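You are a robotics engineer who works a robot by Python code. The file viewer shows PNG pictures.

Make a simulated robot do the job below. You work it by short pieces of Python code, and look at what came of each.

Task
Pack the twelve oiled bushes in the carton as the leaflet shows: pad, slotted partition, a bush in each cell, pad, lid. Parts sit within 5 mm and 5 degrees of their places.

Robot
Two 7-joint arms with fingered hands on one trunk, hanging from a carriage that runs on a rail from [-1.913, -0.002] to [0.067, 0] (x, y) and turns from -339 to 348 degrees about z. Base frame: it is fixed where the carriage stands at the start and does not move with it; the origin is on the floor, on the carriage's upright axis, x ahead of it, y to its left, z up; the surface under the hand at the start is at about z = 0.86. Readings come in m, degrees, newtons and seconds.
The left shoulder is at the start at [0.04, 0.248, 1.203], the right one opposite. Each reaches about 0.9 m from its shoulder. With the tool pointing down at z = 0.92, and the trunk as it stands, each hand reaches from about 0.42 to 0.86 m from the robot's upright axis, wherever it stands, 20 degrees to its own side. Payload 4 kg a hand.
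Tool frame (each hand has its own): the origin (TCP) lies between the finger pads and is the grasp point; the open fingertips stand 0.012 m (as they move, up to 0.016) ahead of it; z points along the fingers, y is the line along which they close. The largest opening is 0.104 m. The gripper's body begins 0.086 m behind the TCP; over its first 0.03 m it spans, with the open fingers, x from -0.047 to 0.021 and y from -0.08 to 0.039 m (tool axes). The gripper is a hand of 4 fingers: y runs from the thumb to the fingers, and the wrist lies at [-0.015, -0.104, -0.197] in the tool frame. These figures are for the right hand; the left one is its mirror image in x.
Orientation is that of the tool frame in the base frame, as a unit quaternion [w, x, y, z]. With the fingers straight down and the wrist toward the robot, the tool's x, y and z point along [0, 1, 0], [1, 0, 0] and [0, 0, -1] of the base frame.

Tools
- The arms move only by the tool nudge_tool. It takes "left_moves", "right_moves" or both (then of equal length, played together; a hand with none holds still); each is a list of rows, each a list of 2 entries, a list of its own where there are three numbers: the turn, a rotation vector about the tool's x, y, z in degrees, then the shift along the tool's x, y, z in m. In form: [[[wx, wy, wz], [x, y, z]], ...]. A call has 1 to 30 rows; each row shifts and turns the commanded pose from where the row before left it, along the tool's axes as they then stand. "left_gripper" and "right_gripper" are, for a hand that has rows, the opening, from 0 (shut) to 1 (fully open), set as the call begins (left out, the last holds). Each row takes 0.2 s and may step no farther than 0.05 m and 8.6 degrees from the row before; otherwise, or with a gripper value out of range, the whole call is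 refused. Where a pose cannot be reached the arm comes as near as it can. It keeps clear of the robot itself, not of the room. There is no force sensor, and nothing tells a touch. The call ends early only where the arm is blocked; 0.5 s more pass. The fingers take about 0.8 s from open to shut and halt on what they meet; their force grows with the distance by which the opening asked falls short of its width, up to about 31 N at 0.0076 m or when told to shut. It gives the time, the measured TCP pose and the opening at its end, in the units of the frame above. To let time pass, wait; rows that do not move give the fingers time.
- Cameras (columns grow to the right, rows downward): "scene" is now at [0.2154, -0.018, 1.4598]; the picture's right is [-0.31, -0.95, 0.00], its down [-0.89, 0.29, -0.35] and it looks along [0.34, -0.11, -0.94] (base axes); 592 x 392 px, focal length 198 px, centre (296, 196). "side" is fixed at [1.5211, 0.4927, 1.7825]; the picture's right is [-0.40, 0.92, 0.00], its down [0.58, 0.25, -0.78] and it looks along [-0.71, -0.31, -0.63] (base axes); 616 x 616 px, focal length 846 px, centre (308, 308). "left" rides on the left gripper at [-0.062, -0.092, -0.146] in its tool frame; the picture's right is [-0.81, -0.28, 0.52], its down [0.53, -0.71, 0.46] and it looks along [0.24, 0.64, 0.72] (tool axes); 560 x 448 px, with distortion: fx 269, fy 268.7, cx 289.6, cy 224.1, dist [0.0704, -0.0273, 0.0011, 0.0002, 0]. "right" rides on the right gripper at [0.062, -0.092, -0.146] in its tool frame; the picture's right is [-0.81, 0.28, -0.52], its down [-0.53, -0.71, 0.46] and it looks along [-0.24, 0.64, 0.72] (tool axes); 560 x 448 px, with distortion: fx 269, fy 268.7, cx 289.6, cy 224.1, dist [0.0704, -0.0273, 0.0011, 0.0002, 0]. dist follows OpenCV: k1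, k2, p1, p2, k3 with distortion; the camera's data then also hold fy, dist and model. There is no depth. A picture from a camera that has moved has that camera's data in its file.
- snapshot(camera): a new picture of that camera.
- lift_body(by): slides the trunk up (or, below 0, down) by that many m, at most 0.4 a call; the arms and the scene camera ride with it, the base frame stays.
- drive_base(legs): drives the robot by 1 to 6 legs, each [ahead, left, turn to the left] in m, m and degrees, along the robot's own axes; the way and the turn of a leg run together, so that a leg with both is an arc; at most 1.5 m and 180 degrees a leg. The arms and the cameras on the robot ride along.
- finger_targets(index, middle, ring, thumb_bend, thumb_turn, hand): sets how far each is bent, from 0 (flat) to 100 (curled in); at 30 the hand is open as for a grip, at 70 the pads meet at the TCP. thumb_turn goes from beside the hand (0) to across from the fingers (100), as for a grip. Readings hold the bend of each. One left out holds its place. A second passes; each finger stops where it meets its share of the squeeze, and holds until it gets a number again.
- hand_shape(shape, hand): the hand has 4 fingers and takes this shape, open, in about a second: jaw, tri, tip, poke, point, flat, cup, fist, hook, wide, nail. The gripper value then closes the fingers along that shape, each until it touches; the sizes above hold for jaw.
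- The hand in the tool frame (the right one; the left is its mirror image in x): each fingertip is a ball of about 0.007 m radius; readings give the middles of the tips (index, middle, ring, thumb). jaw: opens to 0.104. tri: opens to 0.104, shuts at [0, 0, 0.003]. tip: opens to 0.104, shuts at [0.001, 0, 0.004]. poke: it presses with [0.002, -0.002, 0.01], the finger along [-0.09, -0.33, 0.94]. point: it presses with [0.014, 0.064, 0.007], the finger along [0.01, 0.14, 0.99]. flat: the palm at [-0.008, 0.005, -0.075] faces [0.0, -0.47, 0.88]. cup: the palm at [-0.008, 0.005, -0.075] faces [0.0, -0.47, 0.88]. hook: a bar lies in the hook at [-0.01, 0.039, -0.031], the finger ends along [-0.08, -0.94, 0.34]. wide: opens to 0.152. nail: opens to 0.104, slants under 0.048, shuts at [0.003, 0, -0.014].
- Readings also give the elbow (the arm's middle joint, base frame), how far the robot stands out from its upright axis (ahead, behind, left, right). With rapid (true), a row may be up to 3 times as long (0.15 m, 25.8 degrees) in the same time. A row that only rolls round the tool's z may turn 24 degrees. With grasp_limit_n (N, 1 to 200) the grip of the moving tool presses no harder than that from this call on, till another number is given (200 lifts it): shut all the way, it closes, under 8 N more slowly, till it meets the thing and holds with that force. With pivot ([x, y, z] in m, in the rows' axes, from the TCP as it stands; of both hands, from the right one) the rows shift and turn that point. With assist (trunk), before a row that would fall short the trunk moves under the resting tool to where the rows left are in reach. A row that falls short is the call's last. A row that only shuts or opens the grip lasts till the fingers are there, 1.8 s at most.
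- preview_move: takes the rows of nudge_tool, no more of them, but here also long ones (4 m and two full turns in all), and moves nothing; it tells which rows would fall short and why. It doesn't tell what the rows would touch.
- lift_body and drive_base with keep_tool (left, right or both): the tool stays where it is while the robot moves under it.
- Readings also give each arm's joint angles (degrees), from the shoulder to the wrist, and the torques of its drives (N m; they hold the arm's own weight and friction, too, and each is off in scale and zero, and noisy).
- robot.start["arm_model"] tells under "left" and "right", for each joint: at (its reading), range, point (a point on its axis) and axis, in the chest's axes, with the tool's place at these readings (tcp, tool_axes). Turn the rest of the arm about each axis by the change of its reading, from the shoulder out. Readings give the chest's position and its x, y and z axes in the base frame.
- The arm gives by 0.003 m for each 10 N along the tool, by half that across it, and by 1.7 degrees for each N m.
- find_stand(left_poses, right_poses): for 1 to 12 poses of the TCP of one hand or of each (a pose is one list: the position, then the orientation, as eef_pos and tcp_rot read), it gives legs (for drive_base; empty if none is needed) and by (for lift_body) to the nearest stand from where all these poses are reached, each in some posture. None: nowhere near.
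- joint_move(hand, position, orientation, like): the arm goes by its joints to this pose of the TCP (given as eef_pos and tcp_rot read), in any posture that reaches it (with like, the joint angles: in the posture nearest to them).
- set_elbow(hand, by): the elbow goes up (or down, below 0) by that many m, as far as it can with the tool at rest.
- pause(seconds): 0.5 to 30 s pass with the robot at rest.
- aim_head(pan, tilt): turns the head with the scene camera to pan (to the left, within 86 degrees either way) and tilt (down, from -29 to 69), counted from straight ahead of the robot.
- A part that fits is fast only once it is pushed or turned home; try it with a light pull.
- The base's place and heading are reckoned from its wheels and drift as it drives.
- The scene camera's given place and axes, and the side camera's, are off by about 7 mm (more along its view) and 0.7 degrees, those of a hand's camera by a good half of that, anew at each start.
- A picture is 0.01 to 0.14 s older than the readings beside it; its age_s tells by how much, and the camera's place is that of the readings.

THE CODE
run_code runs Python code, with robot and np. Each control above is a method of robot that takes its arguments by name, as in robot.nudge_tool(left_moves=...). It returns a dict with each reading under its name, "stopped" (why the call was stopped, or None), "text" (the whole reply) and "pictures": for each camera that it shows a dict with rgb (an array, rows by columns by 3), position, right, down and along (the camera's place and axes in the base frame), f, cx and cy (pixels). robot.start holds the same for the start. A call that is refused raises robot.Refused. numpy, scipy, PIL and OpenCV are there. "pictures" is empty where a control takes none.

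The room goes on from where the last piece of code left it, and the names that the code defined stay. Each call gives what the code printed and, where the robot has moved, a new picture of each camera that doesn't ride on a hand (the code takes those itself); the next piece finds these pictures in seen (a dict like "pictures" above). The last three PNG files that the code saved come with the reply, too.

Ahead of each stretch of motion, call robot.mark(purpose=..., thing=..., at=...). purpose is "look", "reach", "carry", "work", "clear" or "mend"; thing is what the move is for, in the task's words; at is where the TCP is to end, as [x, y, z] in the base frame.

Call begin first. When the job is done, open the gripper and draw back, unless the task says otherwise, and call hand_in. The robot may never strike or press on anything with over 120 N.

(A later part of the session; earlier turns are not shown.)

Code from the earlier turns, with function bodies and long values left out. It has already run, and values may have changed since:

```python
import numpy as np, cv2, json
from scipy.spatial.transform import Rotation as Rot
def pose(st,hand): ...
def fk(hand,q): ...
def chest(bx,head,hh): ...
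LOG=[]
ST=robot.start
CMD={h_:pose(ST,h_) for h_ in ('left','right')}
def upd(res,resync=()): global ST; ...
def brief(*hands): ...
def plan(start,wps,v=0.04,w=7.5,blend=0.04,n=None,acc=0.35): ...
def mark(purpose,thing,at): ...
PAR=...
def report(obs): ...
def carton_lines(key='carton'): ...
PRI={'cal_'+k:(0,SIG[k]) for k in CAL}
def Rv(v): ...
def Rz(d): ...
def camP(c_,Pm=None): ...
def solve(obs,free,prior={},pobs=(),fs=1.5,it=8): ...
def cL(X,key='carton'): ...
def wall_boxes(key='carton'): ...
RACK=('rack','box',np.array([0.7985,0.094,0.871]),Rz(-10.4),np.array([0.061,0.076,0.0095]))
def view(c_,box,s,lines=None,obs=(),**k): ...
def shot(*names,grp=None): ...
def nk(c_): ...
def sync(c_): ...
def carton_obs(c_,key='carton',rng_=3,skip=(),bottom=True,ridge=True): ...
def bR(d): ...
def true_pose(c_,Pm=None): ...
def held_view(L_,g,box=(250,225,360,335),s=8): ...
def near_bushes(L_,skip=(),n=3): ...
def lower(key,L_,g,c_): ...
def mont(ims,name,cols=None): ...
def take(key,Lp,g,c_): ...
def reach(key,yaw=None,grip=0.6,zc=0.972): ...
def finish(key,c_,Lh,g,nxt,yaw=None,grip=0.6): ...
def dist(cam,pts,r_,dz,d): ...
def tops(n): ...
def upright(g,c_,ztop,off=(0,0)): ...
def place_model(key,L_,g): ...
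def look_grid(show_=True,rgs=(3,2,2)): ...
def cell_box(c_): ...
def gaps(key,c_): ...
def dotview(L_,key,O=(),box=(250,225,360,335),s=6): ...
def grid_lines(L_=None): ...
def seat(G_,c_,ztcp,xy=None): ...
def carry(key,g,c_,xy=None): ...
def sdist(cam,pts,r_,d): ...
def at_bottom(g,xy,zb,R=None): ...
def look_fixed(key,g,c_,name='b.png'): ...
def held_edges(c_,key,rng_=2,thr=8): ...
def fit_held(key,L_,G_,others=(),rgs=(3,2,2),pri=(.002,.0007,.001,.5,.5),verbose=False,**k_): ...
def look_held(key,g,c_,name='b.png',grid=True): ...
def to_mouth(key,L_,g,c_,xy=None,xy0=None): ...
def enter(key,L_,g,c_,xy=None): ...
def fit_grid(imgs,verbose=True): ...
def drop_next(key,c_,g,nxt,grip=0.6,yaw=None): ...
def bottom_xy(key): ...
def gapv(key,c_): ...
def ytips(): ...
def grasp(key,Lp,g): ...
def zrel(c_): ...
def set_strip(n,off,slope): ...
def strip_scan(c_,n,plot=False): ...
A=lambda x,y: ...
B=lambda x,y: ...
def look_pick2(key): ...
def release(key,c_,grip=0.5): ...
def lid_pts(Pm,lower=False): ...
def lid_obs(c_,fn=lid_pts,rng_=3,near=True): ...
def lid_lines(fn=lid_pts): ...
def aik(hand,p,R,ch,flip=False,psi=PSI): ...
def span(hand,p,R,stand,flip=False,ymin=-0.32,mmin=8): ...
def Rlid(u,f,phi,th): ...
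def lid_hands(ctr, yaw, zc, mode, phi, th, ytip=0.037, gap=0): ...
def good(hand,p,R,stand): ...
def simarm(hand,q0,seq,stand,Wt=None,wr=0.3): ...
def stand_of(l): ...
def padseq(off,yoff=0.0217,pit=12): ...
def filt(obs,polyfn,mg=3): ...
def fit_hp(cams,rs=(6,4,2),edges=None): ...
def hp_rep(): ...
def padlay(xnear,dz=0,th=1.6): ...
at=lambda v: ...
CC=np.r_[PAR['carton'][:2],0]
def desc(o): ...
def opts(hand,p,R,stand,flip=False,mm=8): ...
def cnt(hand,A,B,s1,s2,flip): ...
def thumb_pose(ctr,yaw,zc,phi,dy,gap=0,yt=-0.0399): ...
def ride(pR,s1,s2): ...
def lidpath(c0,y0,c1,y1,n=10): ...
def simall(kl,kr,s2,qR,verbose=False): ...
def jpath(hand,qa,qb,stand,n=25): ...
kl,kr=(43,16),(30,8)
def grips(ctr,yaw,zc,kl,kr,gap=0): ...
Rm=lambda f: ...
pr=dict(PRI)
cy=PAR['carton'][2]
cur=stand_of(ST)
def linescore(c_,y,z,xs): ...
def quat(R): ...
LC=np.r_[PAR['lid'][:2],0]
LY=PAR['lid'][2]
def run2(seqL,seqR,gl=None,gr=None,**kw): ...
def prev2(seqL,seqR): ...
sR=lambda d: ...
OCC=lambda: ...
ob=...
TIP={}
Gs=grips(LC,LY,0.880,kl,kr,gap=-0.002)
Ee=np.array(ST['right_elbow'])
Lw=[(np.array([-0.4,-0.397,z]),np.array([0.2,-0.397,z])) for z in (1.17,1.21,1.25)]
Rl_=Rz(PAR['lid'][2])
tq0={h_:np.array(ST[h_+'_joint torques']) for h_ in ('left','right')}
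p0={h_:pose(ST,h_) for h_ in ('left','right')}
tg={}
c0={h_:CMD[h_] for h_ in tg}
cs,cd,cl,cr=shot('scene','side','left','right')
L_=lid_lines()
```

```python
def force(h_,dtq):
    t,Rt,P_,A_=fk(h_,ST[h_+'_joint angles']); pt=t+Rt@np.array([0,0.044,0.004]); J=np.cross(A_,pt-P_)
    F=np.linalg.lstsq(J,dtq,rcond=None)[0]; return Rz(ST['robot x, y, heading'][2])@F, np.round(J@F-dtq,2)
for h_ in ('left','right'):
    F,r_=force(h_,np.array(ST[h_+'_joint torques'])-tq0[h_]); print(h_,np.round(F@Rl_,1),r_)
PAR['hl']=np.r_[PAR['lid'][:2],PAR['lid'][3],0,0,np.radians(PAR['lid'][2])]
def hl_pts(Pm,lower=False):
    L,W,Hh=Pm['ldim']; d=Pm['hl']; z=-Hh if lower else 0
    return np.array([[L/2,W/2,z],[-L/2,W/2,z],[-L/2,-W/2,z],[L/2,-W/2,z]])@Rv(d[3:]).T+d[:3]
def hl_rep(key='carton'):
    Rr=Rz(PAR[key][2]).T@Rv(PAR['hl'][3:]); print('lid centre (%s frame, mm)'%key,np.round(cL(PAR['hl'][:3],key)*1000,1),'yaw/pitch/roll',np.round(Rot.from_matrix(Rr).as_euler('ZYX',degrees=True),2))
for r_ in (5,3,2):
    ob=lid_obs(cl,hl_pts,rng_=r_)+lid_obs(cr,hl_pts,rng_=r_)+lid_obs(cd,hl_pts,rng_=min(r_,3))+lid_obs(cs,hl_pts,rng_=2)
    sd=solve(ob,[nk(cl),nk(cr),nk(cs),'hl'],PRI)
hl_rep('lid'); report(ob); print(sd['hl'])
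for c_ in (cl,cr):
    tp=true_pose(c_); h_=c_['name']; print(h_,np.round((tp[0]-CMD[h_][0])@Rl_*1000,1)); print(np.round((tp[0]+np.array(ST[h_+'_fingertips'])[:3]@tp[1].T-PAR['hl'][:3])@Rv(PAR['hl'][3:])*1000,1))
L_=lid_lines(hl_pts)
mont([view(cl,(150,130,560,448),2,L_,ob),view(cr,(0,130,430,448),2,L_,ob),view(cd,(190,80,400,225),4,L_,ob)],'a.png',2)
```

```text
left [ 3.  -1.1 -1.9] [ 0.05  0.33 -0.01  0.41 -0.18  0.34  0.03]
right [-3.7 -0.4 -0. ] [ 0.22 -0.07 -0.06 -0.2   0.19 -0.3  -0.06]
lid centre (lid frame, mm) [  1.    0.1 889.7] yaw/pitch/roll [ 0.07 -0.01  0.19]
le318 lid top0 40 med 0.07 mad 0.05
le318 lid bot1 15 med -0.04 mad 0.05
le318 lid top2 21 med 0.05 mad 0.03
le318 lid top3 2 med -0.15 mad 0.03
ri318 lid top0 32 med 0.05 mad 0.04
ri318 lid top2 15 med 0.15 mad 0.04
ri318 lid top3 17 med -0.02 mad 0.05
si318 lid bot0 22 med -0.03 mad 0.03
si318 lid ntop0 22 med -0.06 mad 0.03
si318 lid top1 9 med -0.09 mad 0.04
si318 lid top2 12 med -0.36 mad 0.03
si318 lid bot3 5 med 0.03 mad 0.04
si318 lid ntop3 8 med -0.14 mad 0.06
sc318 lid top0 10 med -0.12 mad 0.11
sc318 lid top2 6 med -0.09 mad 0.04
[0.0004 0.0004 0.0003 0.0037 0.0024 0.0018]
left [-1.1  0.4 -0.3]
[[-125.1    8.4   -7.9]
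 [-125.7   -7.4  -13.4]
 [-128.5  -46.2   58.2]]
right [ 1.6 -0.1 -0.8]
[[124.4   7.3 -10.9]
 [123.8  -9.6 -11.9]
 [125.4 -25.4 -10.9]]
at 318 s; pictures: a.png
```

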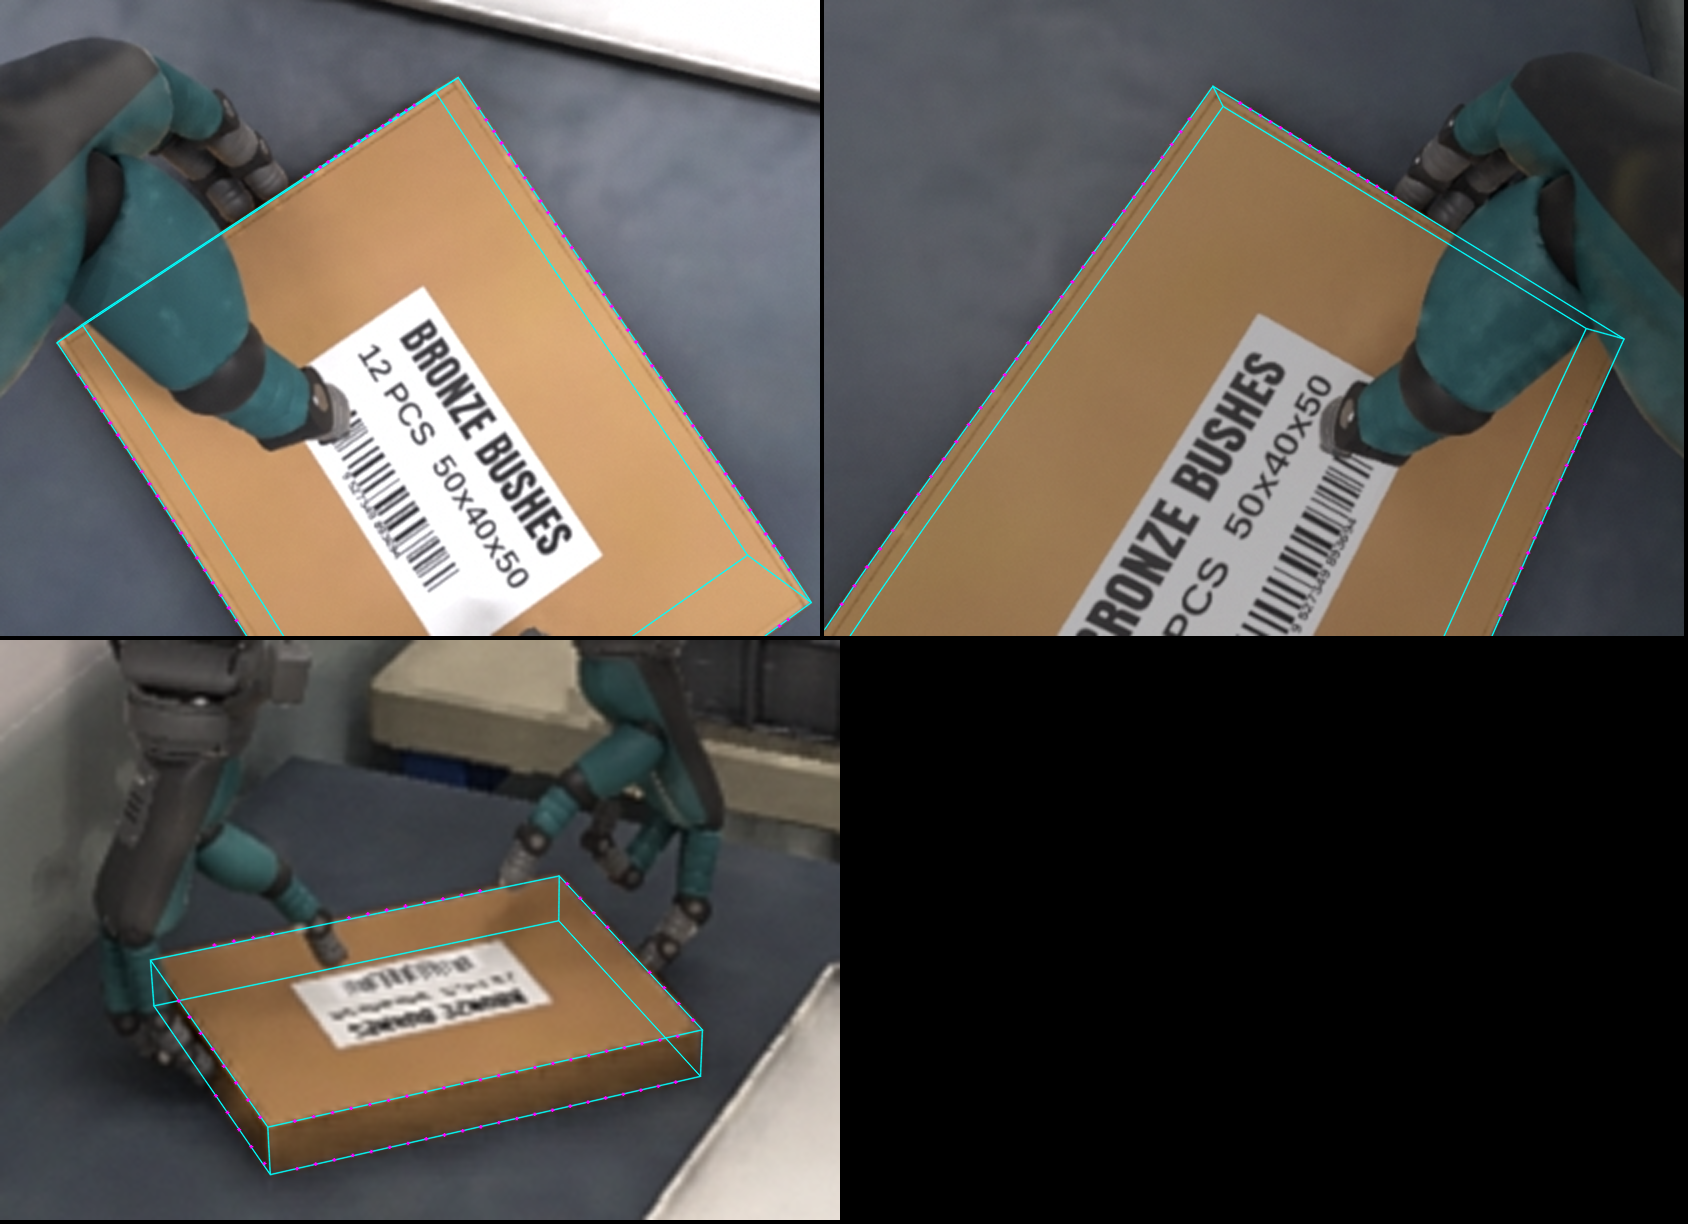

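```python
u_=Rl_[:,0]
tgL=(CMD['left'][0]+u_*0.0032,CMD['left'][1]); tgR=(CMD['right'][0]-u_*0.0032,CMD['right'][1])
mark('reach','lid',tgR[0])
run2(plan(CMD['left'],[tgL],n=2),plan(CMD['right'],[tgR],n=2)); brief('left','right')
for h_ in ('left','right'):
    F,r_=force(h_,np.array(ST[h_+'_joint torques'])-tq0[h_]); print(h_,np.round(F@Rl_,1),r_,np.round((np.array(ST[h_+'_fingertips'])-TIP[h_])[:3]*1000,1).tolist())
def chest_now(): return np.array(ST['chest position']),Rz(ST['robot x, y, heading'][2])
def body_move(fn):
    c1,R1=chest_now(); res=fn(); upd(res); c2,R2=chest_now(); Q=R2@R1.T
    for h_ in ('left','right'): CMD[h_]=(c2+Q@(CMD[h_][0]-c1),Q@CMD[h_][1])
    d=PAR['hl']; PAR['hl']=np.r_[c2+Q@(d[:3]-c1),Rot.from_matrix(Q@Rv(d[3:])).as_rotvec()]
    return res
if ST['right_elbow'][1]>-0.318:
    mark('carry','lid',CMD['right'][0]+[0,0,0.08])
    body_move(lambda:robot.lift_body(by=0.08)); brief('left','right')
cs,cd,cl,cr=shot('scene','side','left','right')
L_=lid_lines(hl_pts)
mont([view(cl,(150,130,560,448),2,L_),view(cr,(0,130,430,448),2,L_),view(cd,(190,40,400,225),4,L_)],'a.png',2)
```

```text
t 319.0 base [-0.1505, -0.0022, -29.0] chest [-0.1483, -0.0001, 1.5237] out [0.464, 0.094, 0.321, 0.373]
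left [ 0.0248 -0.1106  0.9104] err mm [-2.6  3.1 -0.6] deg [0.45 0.41 0.08] w 0.0769 q [30.1, 6.1, -109.1, 88.3, 22.1, -90.1, -91.1] el [0.1444, 0.1256, 1.2376]
   tips [[-0.0094, 0.0443, 0.0041], [0.0095, 0.0448, 0.0039], [0.0254, -0.0069, -0.056], [0.0001, -0.0439, 0.0032]] [41.0, 41.0, 95.0, 41.0, 99.0]
right [ 0.1633 -0.2302  0.9027] err mm [ 3.2 -2.9 -1.9] deg [-0.34 -0.4  -0.04] w 0.0758 q [6.8, 11.8, -39.7, 82.7, 12.8, -69.8, 52.1] el [-0.2038, -0.3052, 1.2083]
   tips [[0.0061, 0.0447, 0.0044], [-0.0113, 0.0451, 0.0042], [-0.0268, 0.0435, -0.0001], [0.0003, -0.0449, 0.0026]] [41.0, 41.0, 42.0, 40.0, 99.0]
left [ 7.1 -1.  -2. ] [ 0.02  0.28 -0.01  0.35 -0.2   0.27  0.02] [[-0.2, 1.4, -0.1], [1.5, 1.2, -0.3], [0.0, 0.0, 0.0]]
right [-5.1  0.3 -2.6] [-0.02 -0.07  0.03 -0.01 -0.12 -0.06 -0.01] [[-0.7, 2.1, 0.9], [-0.2, 1.9, 0.6], [0.0, 0.0, 0.0]]
t 320.5 base [-0.1505, -0.0022, -29.0] chest [-0.1501, 0.0006, 1.6041] out [0.464, 0.094, 0.321, 0.375]
left [ 0.0238 -0.1101  0.9901] err mm [-1.8  2.9 -1.3] deg [0.54 0.57 0.04] w 0.0752 q [30.5, 6.0, -109.6, 88.2, 22.6, -89.8, -90.7] el [0.1481, 0.124, 1.3193]
   tips [[-0.0089, 0.0447, 0.0045], [0.0097, 0.0444, 0.0034], [0.0254, -0.0069, -0.056], [0.0001, -0.0439, 0.0032]] [42.0, 42.0, 95.0, 41.0, 99.0]
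right [ 0.1641 -0.229   0.983 ] err mm [ 5.8 -2.4 -2. ] deg [-0.4  -0.51 -0.16] w 0.0757 q [7.2, 12.1, -40.3, 82.7, 13.0, -69.6, 52.6] el [-0.2057, -0.31, 1.2904]
   tips [[0.007, 0.0441, 0.0037], [-0.0108, 0.0437, 0.0029], [-0.0268, 0.0435, -0.0001], [0.0003, -0.0449, 0.0026]] [42.0, 42.0, 42.0, 40.0, 99.0]
at 320 s; pictures: scene, side, a.png
```

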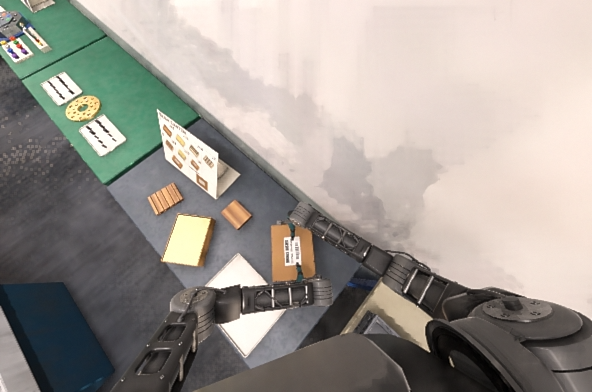

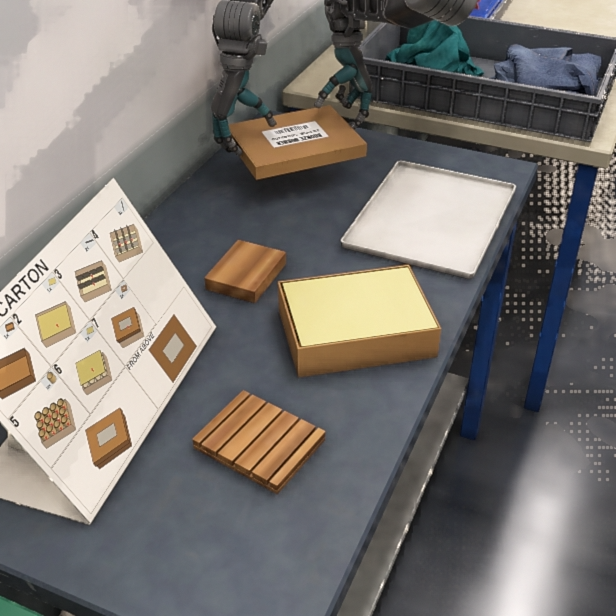

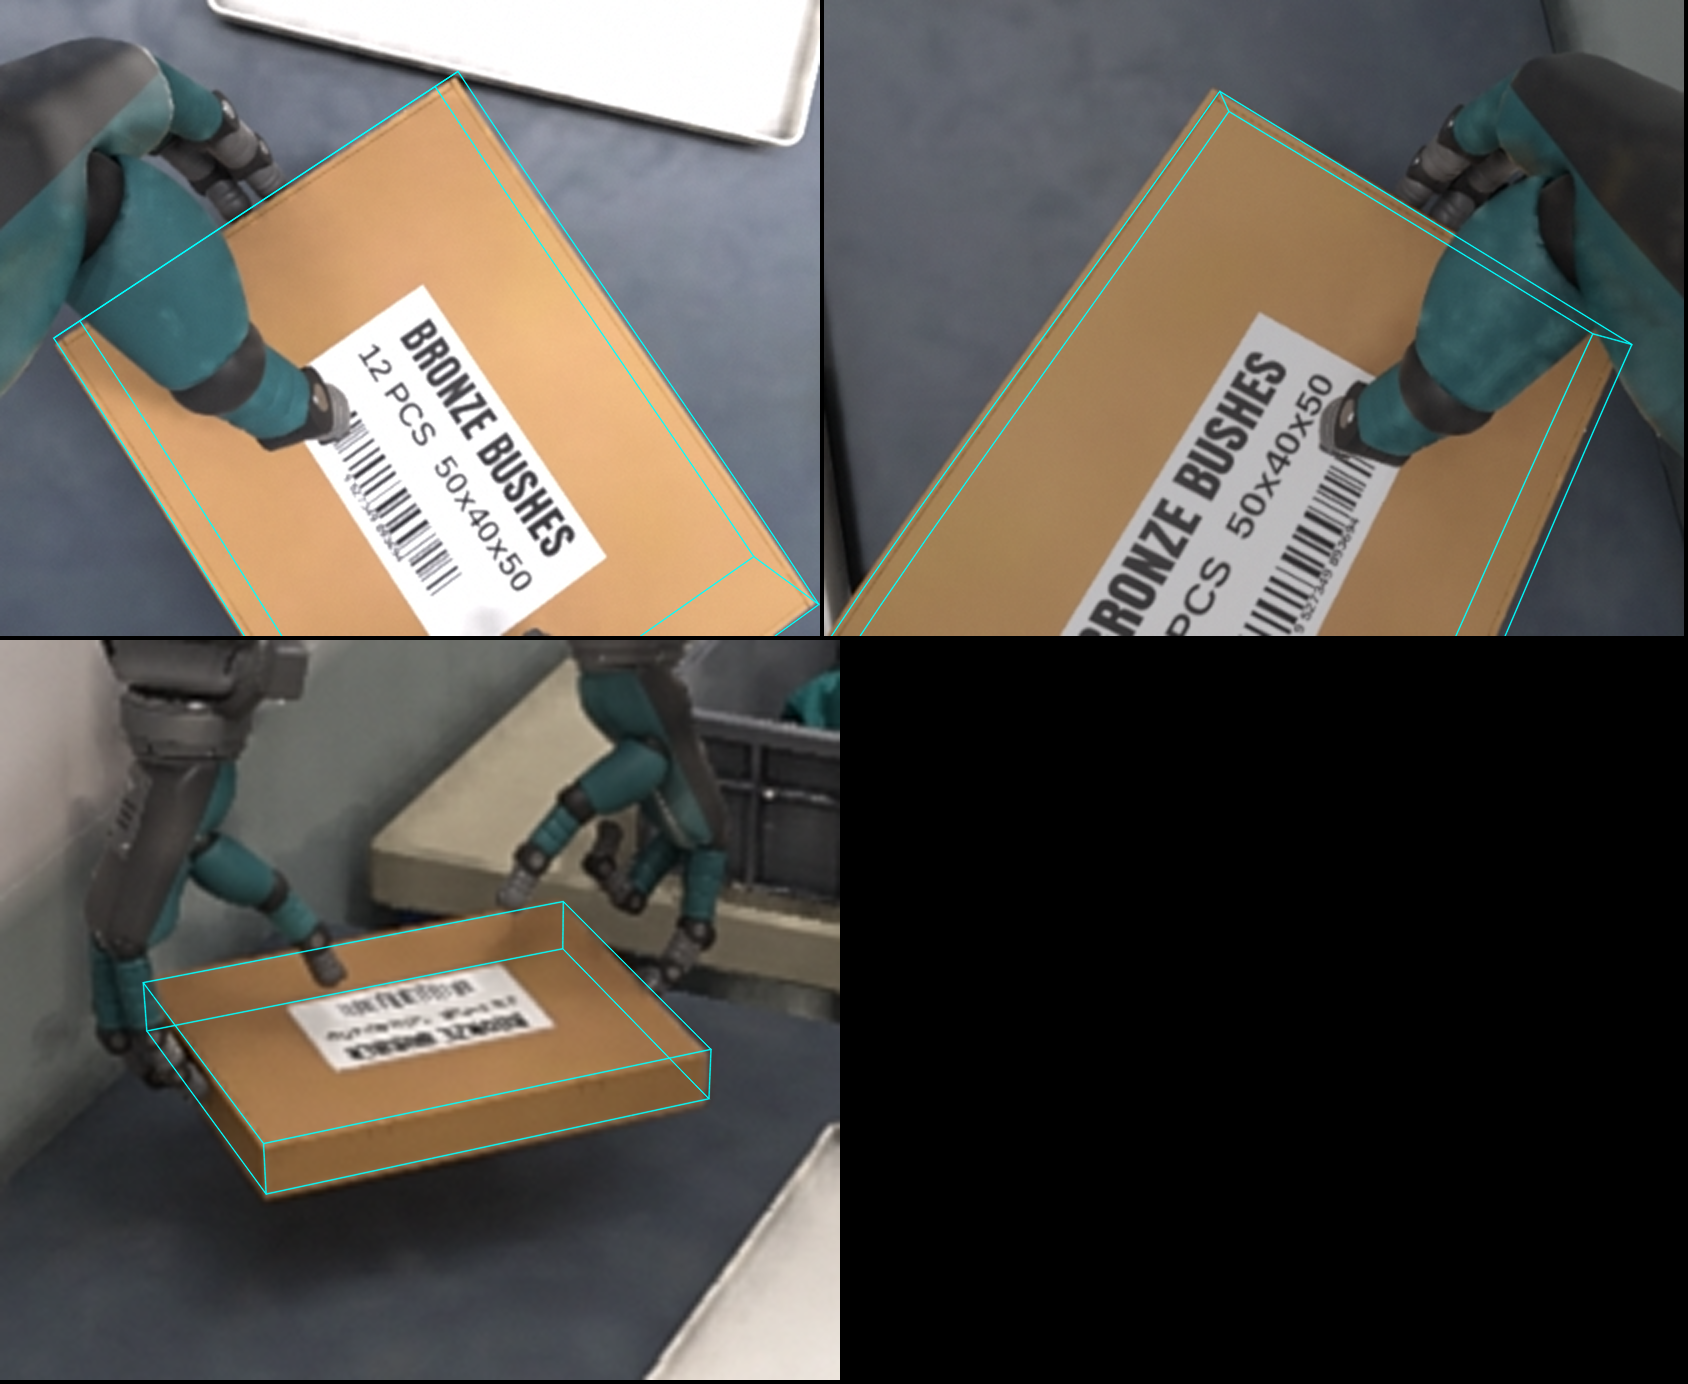

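```python
d_=0.214; hm=np.radians(-29+37/2)
pe=ride(CMD['right'],stand_of(ST),(0.06,8,stand_of(ST)[2]))[0]
mark('carry','lid',pe)
body_move(lambda:robot.drive_base(legs=[[float(d_*np.cos(hm)),float(-d_*np.sin(hm)),37.0]])); brief('left','right')
GRP='g3'; PAR['g3']=np.zeros(6); print(PRI.get('g1'),PRI.get('g2')); PRI['g3']=(np.zeros(6),np.array([.004,.004,.002,.002,.002,.008]))
cs,cd,cl,cr=shot('scene','side','left','right')
L_=lid_lines(hl_pts)+carton_lines()
mont([view(cl,(0,0,560,448),1.5,L_),view(cr,(0,0,560,448),1.5,L_),view(cd,(190,90,490,390),2.6,L_),view(cs,(200,150,420,330),3.8,L_)],'a.png',2)
```

```text
t 329.6 base [0.0625, -0.0004, 8.2] chest [0.0629, 0.0003, 1.605] out [0.464, 0.094, 0.321, 0.375]
left [0.2682 0.0169 0.9899] err mm [-3.4  0.8 -2.4] deg [-0.04  0.62  0.09] w 0.075 q [30.5, 6.0, -109.6, 88.4, 22.6, -89.8, -90.7] el [0.2247, 0.2785, 1.3169]
   tips [[-0.0094, 0.0428, 0.0038], [0.0088, 0.0427, 0.0039], [0.0254, -0.0069, -0.056], [0.0001, -0.0439, 0.0032]] [42.0, 42.0, 95.0, 41.0, 99.0]
right [0.4529 0.0058 0.9836] err mm [ 7.   0.1 -2.3] deg [-0.62 -0.77  0.4 ] w 0.0745 q [7.4, 12.1, -40.5, 82.7, 12.8, -70.0, 52.4] el [0.2107, -0.2793, 1.2884]
   tips [[0.0058, 0.0434, 0.0032], [-0.0108, 0.0429, 0.0025], [-0.0268, 0.0435, -0.0001], [0.0003, -0.0449, 0.0026]] [42.0, 42.0, 42.0, 40.0, 99.0]
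(0, array([0.004 , 0.004 , 0.0007, 0.001 , 0.001 , 0.01  ])) (0, array([0.004 , 0.004 , 0.0007, 0.001 , 0.001 , 0.01  ]))
at 330 s; pictures: scene, side, a.png
```

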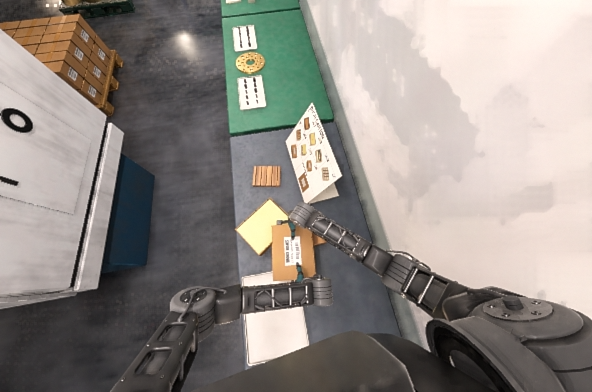

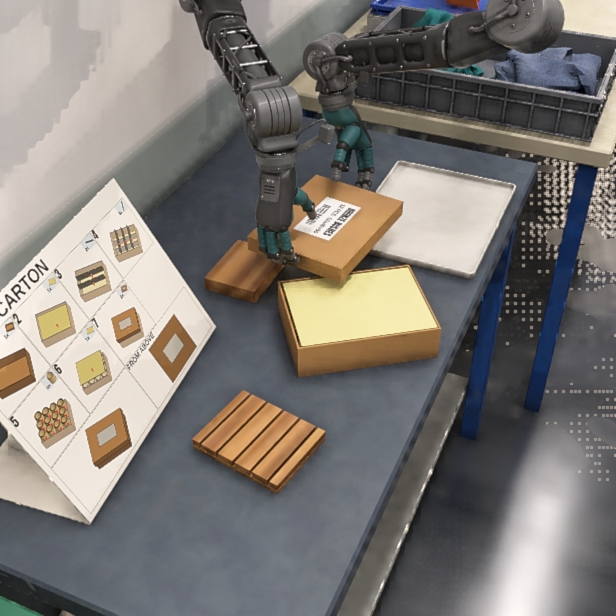

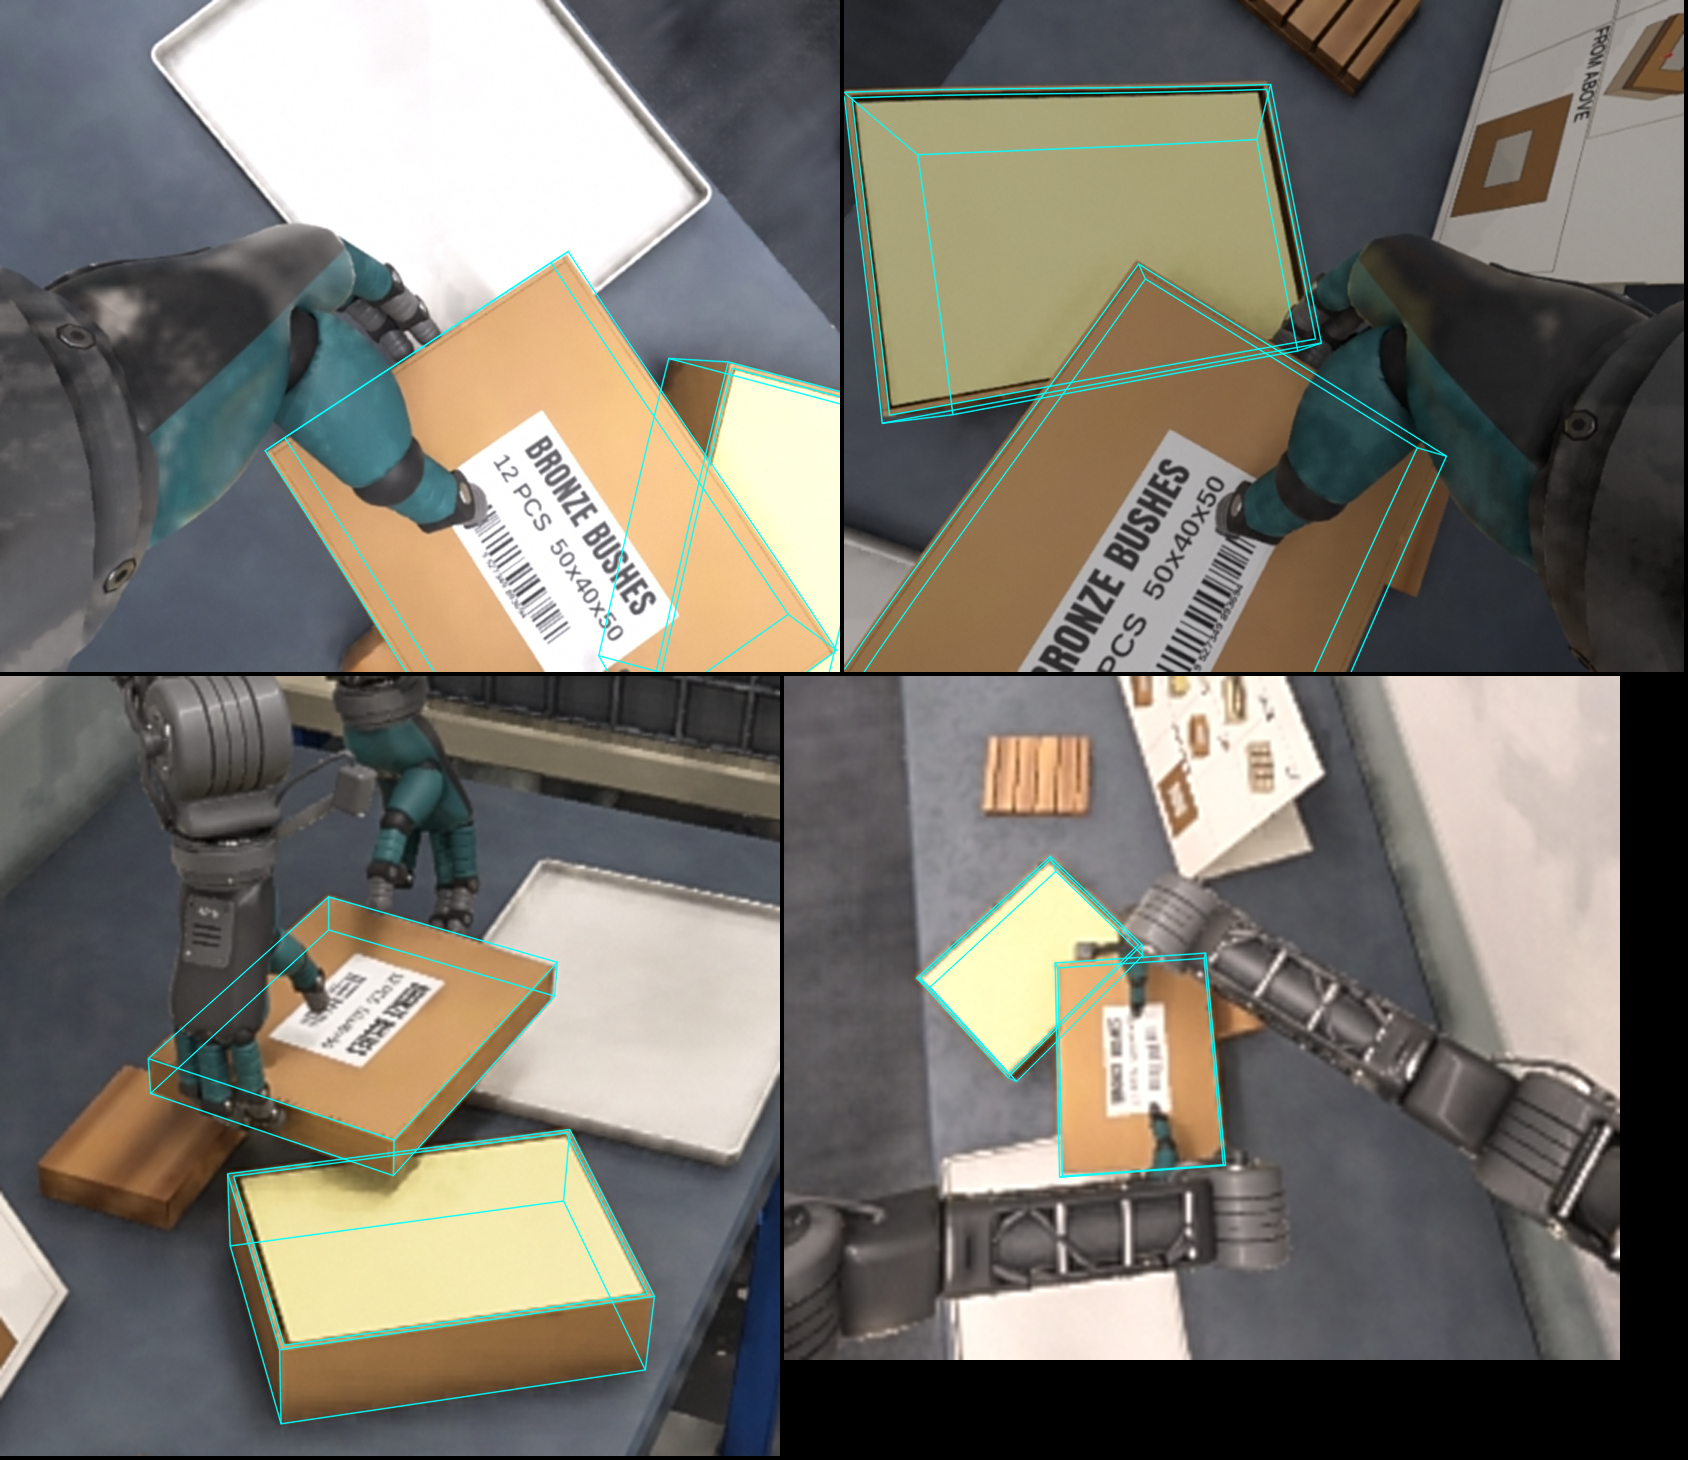

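```python
allp=lambda Pm:np.vstack([hl_pts(Pm),hl_pts(Pm,True)])
def fit_hl(cams,rs=(5,3,2),grp=True,occ=None):
    for r_ in rs:
        ob=[]
        for c_ in cams:
            rr=min(r_,3) if c_['name'] in ('side','scene') else r_
            o1=lid_obs(c_,hl_pts,rng_=rr); o2=filt([o_ for o_ in carton_obs(c_,rng_=rr) if 'ridge' not in o_['tag'] and 'inner' not in o_['tag']],allp,2.5)
            ob+=o1+o2
        sd=solve(ob,[nk(c_) for c_ in cams if c_['name']!='side']+['hl']+([GRP] if grp else []),PRI)
    return ob,sd
PRI['g3']=(0,np.array([0.004,0.004,0.0007,0.001,0.001,0.01]))
ob,sd=fit_hl([cl,cr,cd,cs]); hl_rep(); print(sd['hl'],PAR['g3']); report(ob)
for c_ in (cl,cr):
    tp=true_pose(c_); h_=c_['name']; print(h_,np.round((tp[0]-CMD[h_][0])@Rv(PAR['hl'][3:])*1000,1),np.round(np.degrees(Rot.from_matrix(tp[1]@CMD[h_][1].T).as_rotvec()),2)); print(np.round((tp[0]+np.array(ST[h_+'_fingertips'])[:3]@tp[1].T-PAR['hl'][:3])@Rv(PAR['hl'][3:])*1000,1))
def lidseq(wps,**kw):
    c0=(PAR['hl'][:3].copy(),Rv(PAR['hl'][3:])); S=plan(c0,wps,**kw); out={}
    for h_ in ('left','right'):
        g=(c0[1].T@(CMD[h_][0]-c0[0]),c0[1].T@CMD[h_][1]); out[h_]=[(p+R@g[0],R@g[1]) for p,R in S]
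    return S,out['left'],out['right']
hov=(np.r_[PAR['carton'][:2],0.964],Rz(cy))
S,qL,qR=lidseq([hov],v=0.016,w=4); print(len(S)); print(prev2(qL,qR))
for h_,s_ in (('left',qL),('right',qR)):
    o=simarm(h_,ST[h_+'_joint angles'],s_,stand_of(ST)); print(h_,np.round(o[-1][0]),np.round(o[-1][1][3],3),min(x[1][3,1] for x in o))
L_=lid_lines(hl_pts)+carton_lines()
mont([view(cl,(0,0,560,448),1.5,L_,ob),view(cr,(0,0,560,448),1.5,L_,ob),view(cd,(220,160,460,390),3,L_,ob)],'a.png',2)
```

```text
lid centre (carton frame, mm) [   6.4 -187.8  970.8] yaw/pitch/roll [48.32 -0.34 -1.18]
[0.0005 0.0003 0.0003 0.0044 0.0024 0.0022] [-0.0015 -0.0018  0.0006  0.0006 -0.0001 -0.0019]
le330 lid top0 39 med -0.01 mad 0.12
le330 lid bot1 15 med -0.14 mad 0.03
le330 lid top2 18 med -0.05 mad 0.07
le330 carton top1 13 med -0.02 mad 0.04
le330 carton bot2 3 med 0.36 mad 0.02
ri330 lid top0 22 med -0.20 mad 0.16
ri330 lid top2 7 med 0.02 mad 0.04
ri330 carton top0 40 med 0.12 mad 0.18
ri330 carton top1 32 med 0.15 mad 0.04
ri330 carton bot2 7 med 0.26 mad 0.04
ri330 carton top3 27 med 0.08 mad 0.06
si330 lid bot0 18 med 0.27 mad 0.20
si330 lid ntop0 18 med 0.04 mad 0.04
si330 lid top1 13 med 0.02 mad 0.15
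si330 lid top2 4 med 0.13 mad 0.02
si330 lid bot3 8 med -0.18 mad 0.10
si330 lid ntop3 11 med -0.06 mad 0.06
si330 carton bot0 28 med -0.07 mad 0.05
si330 carton top1 14 med -0.08 mad 0.05
si330 carton top2 18 med -0.34 mad 0.09
si330 carton bot3 14 med 0.11 mad 0.07
sc330 lid top0 10 med 0.24 mad 0.25
sc330 lid top2 6 med -0.33 mad 0.08
sc330 carton top0 9 med -0.11 mad 0.05
sc330 carton top1 7 med -0.42 mad 0.05
sc330 carton bot2 2 med 0.55 mad 0.07
sc330 carton top3 4 med -0.42 mad 0.02
left [-4.2 -0.1 -1.5] [0.14 0.57 0.13]
[[-124.9    8.8   -6.8]
 [-124.9   -8.6  -12.2]
 [-127.9  -47.8   56.9]]
right [ 4.5 -0.5 -0.3] [-0.44 -0.63  0.25]
[[123.6   7.3  -8.7]
 [123.5  -9.2 -10.5]
 [125.3 -25.4 -11.1]]
15
every row is in reach
left fingertips at the last pose, as now bent (base frame): [[0.449, 0.234, 0.956], [0.435, 0.224, 0.951], [0.402, 0.204, 1.02], [0.465, 0.167, 1.01]]
right fingertips at the last pose, as now bent (base frame): [[0.59, 0.041, 0.95], [0.576, 0.031, 0.949], [0.565, 0.019, 0.948], [0.535, 0.095, 0.994]]
left [  58.   32. -123.   93.   26.  -52. -142.] [0.28  0.434 1.44 ] 0.28158913328423546
right [ 18.  -6. -29.  58.  -4. -68.  94.] [ 0.254 -0.174  1.308] -0.2798093319114967
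at 330 s; pictures: scene, side, a.png
```

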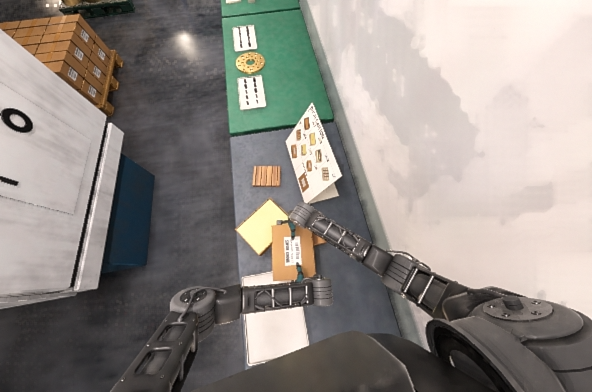

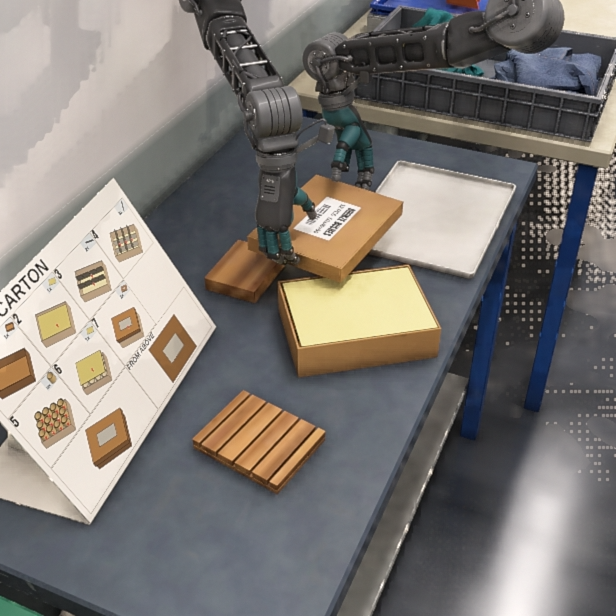

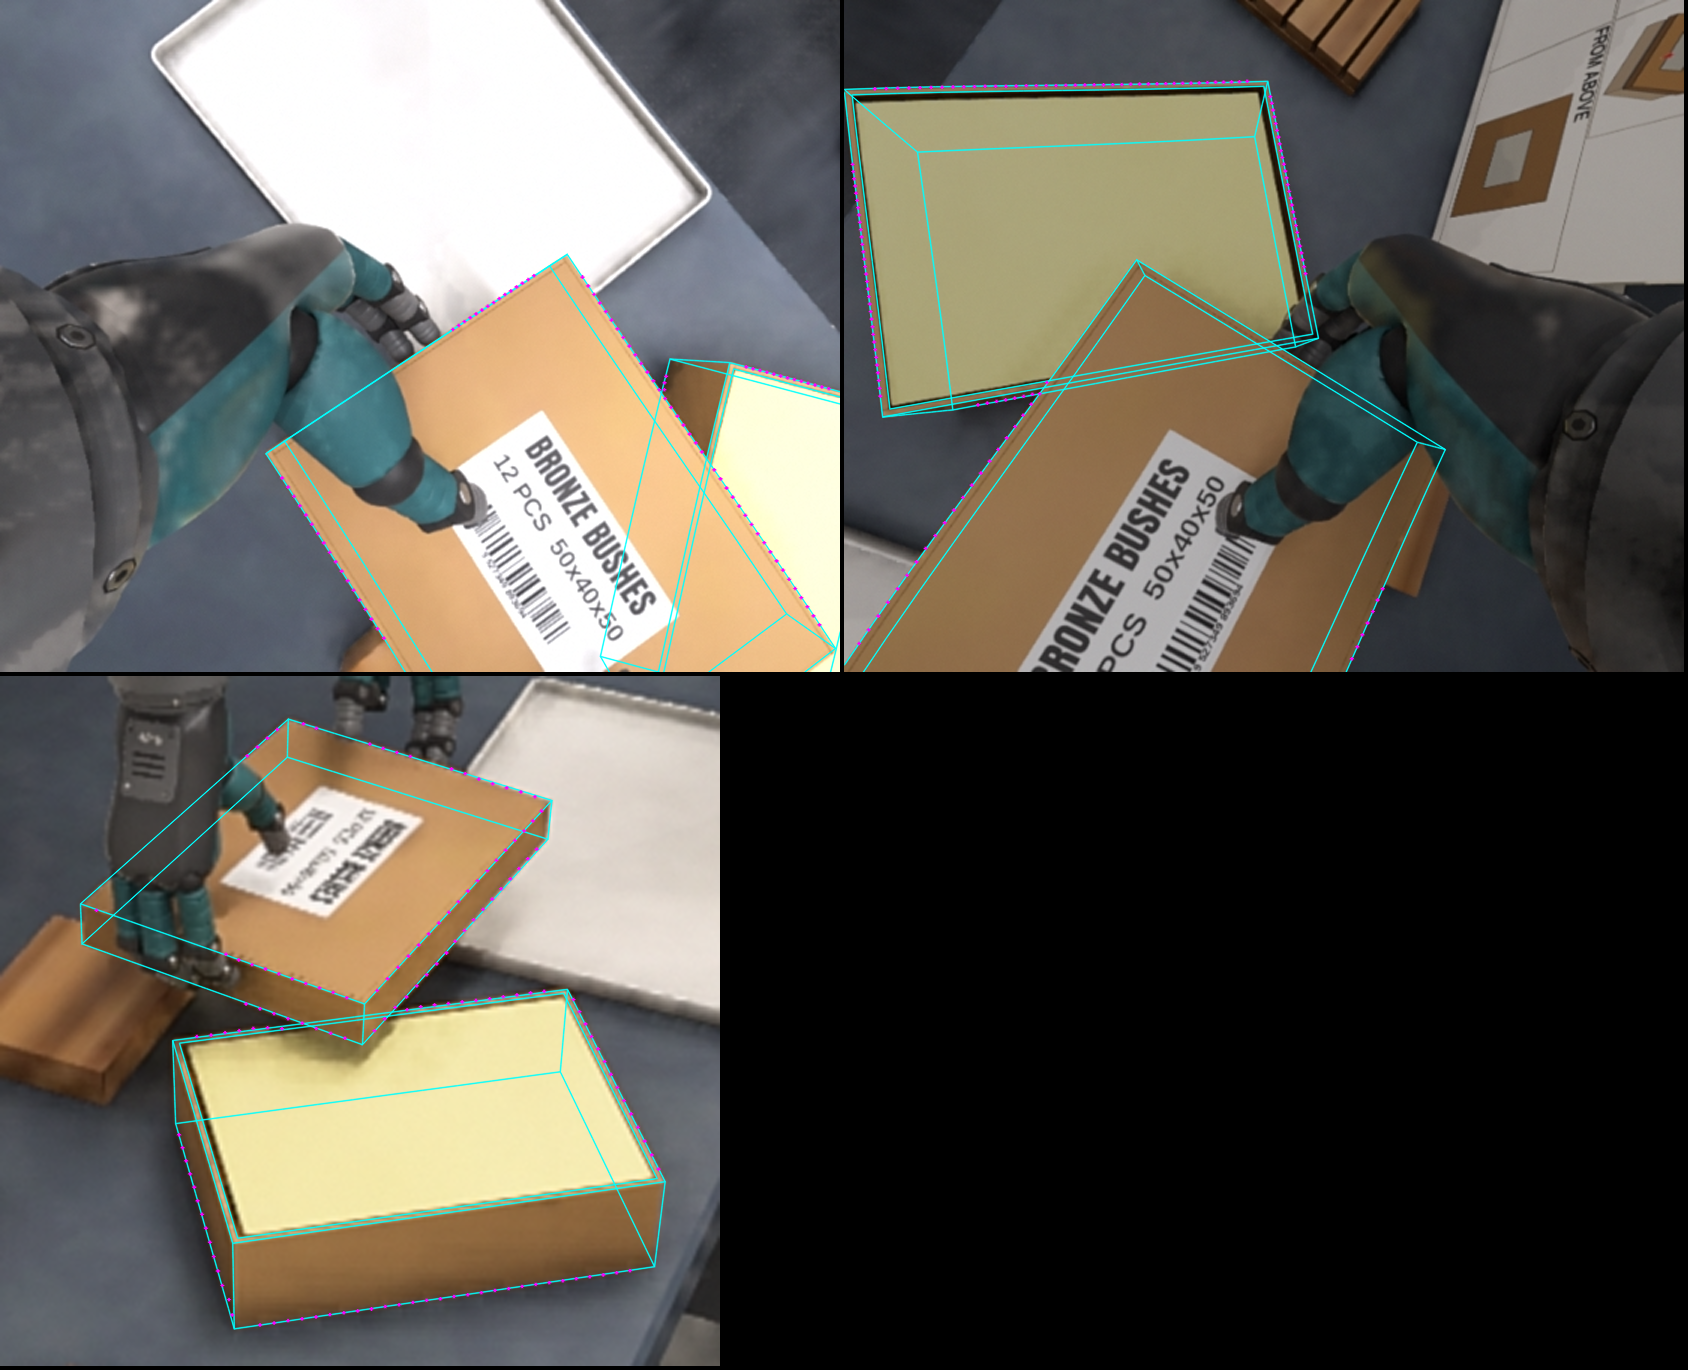

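```python
K0=dict(cl=cl,cr=cr,cs=cs,cd=cd)
def lidmove(wps,purpose='carry',**kw):
    S,qL,qR=lidseq(wps,**kw); mark(purpose,'lid',qR[-1][0]); res=run2(qL,qR)
    PAR['hl']=np.r_[S[-1][0],Rot.from_matrix(S[-1][1]).as_rotvec()]; brief('left','right'); return res
lidmove([hov],v=0.016,w=4)
cs,cd,cl,cr=shot('scene','side','left','right')
L_=lid_lines(hl_pts)+carton_lines()
mont([view(cl,(0,0,560,448),1.5),view(cr,(0,0,560,448),1.5),view(cd,(240,190,490,390),3.3,L_),view(cs,(210,170,340,280),6,L_)],'a.png',2)
```

```text
t 333.0 base [0.0625, -0.0004, 8.2] chest [0.0629, 0.0002, 1.605] out [0.55, 0.094, 0.483, 0.316]
left [0.45   0.2048 0.982 ] err mm [-1.1  5.7 -3.8] deg [0.59 0.34 0.4 ] w 0.0744 q [58.4, 32.4, -123.6, 93.2, 26.2, -52.2, -142.2] el [0.2806, 0.4353, 1.4391]
   tips [[-0.0082, 0.0431, 0.0043], [0.0088, 0.0427, 0.0039], [0.0254, -0.0069, -0.056], [0.0001, -0.0439, 0.0032]] [42.0, 42.0, 95.0, 41.0, 99.0]
right [0.5643 0.0599 0.9738] err mm [ 4.9 -2.3 -4.8] deg [-1.27 -0.35  0.36] w 0.0743 q [22.4, -1.1, -40.3, 56.3, 4.5, -67.2, 100.5] el [0.2781, -0.193, 1.3121]
   tips [[0.0058, 0.0434, 0.0032], [-0.0112, 0.0437, 0.0046], [-0.0268, 0.0435, -0.0001], [0.0003, -0.0449, 0.0026]] [43.0, 42.0, 42.0, 40.0, 99.0]
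at 333 s; pictures: scene, side, a.png
```

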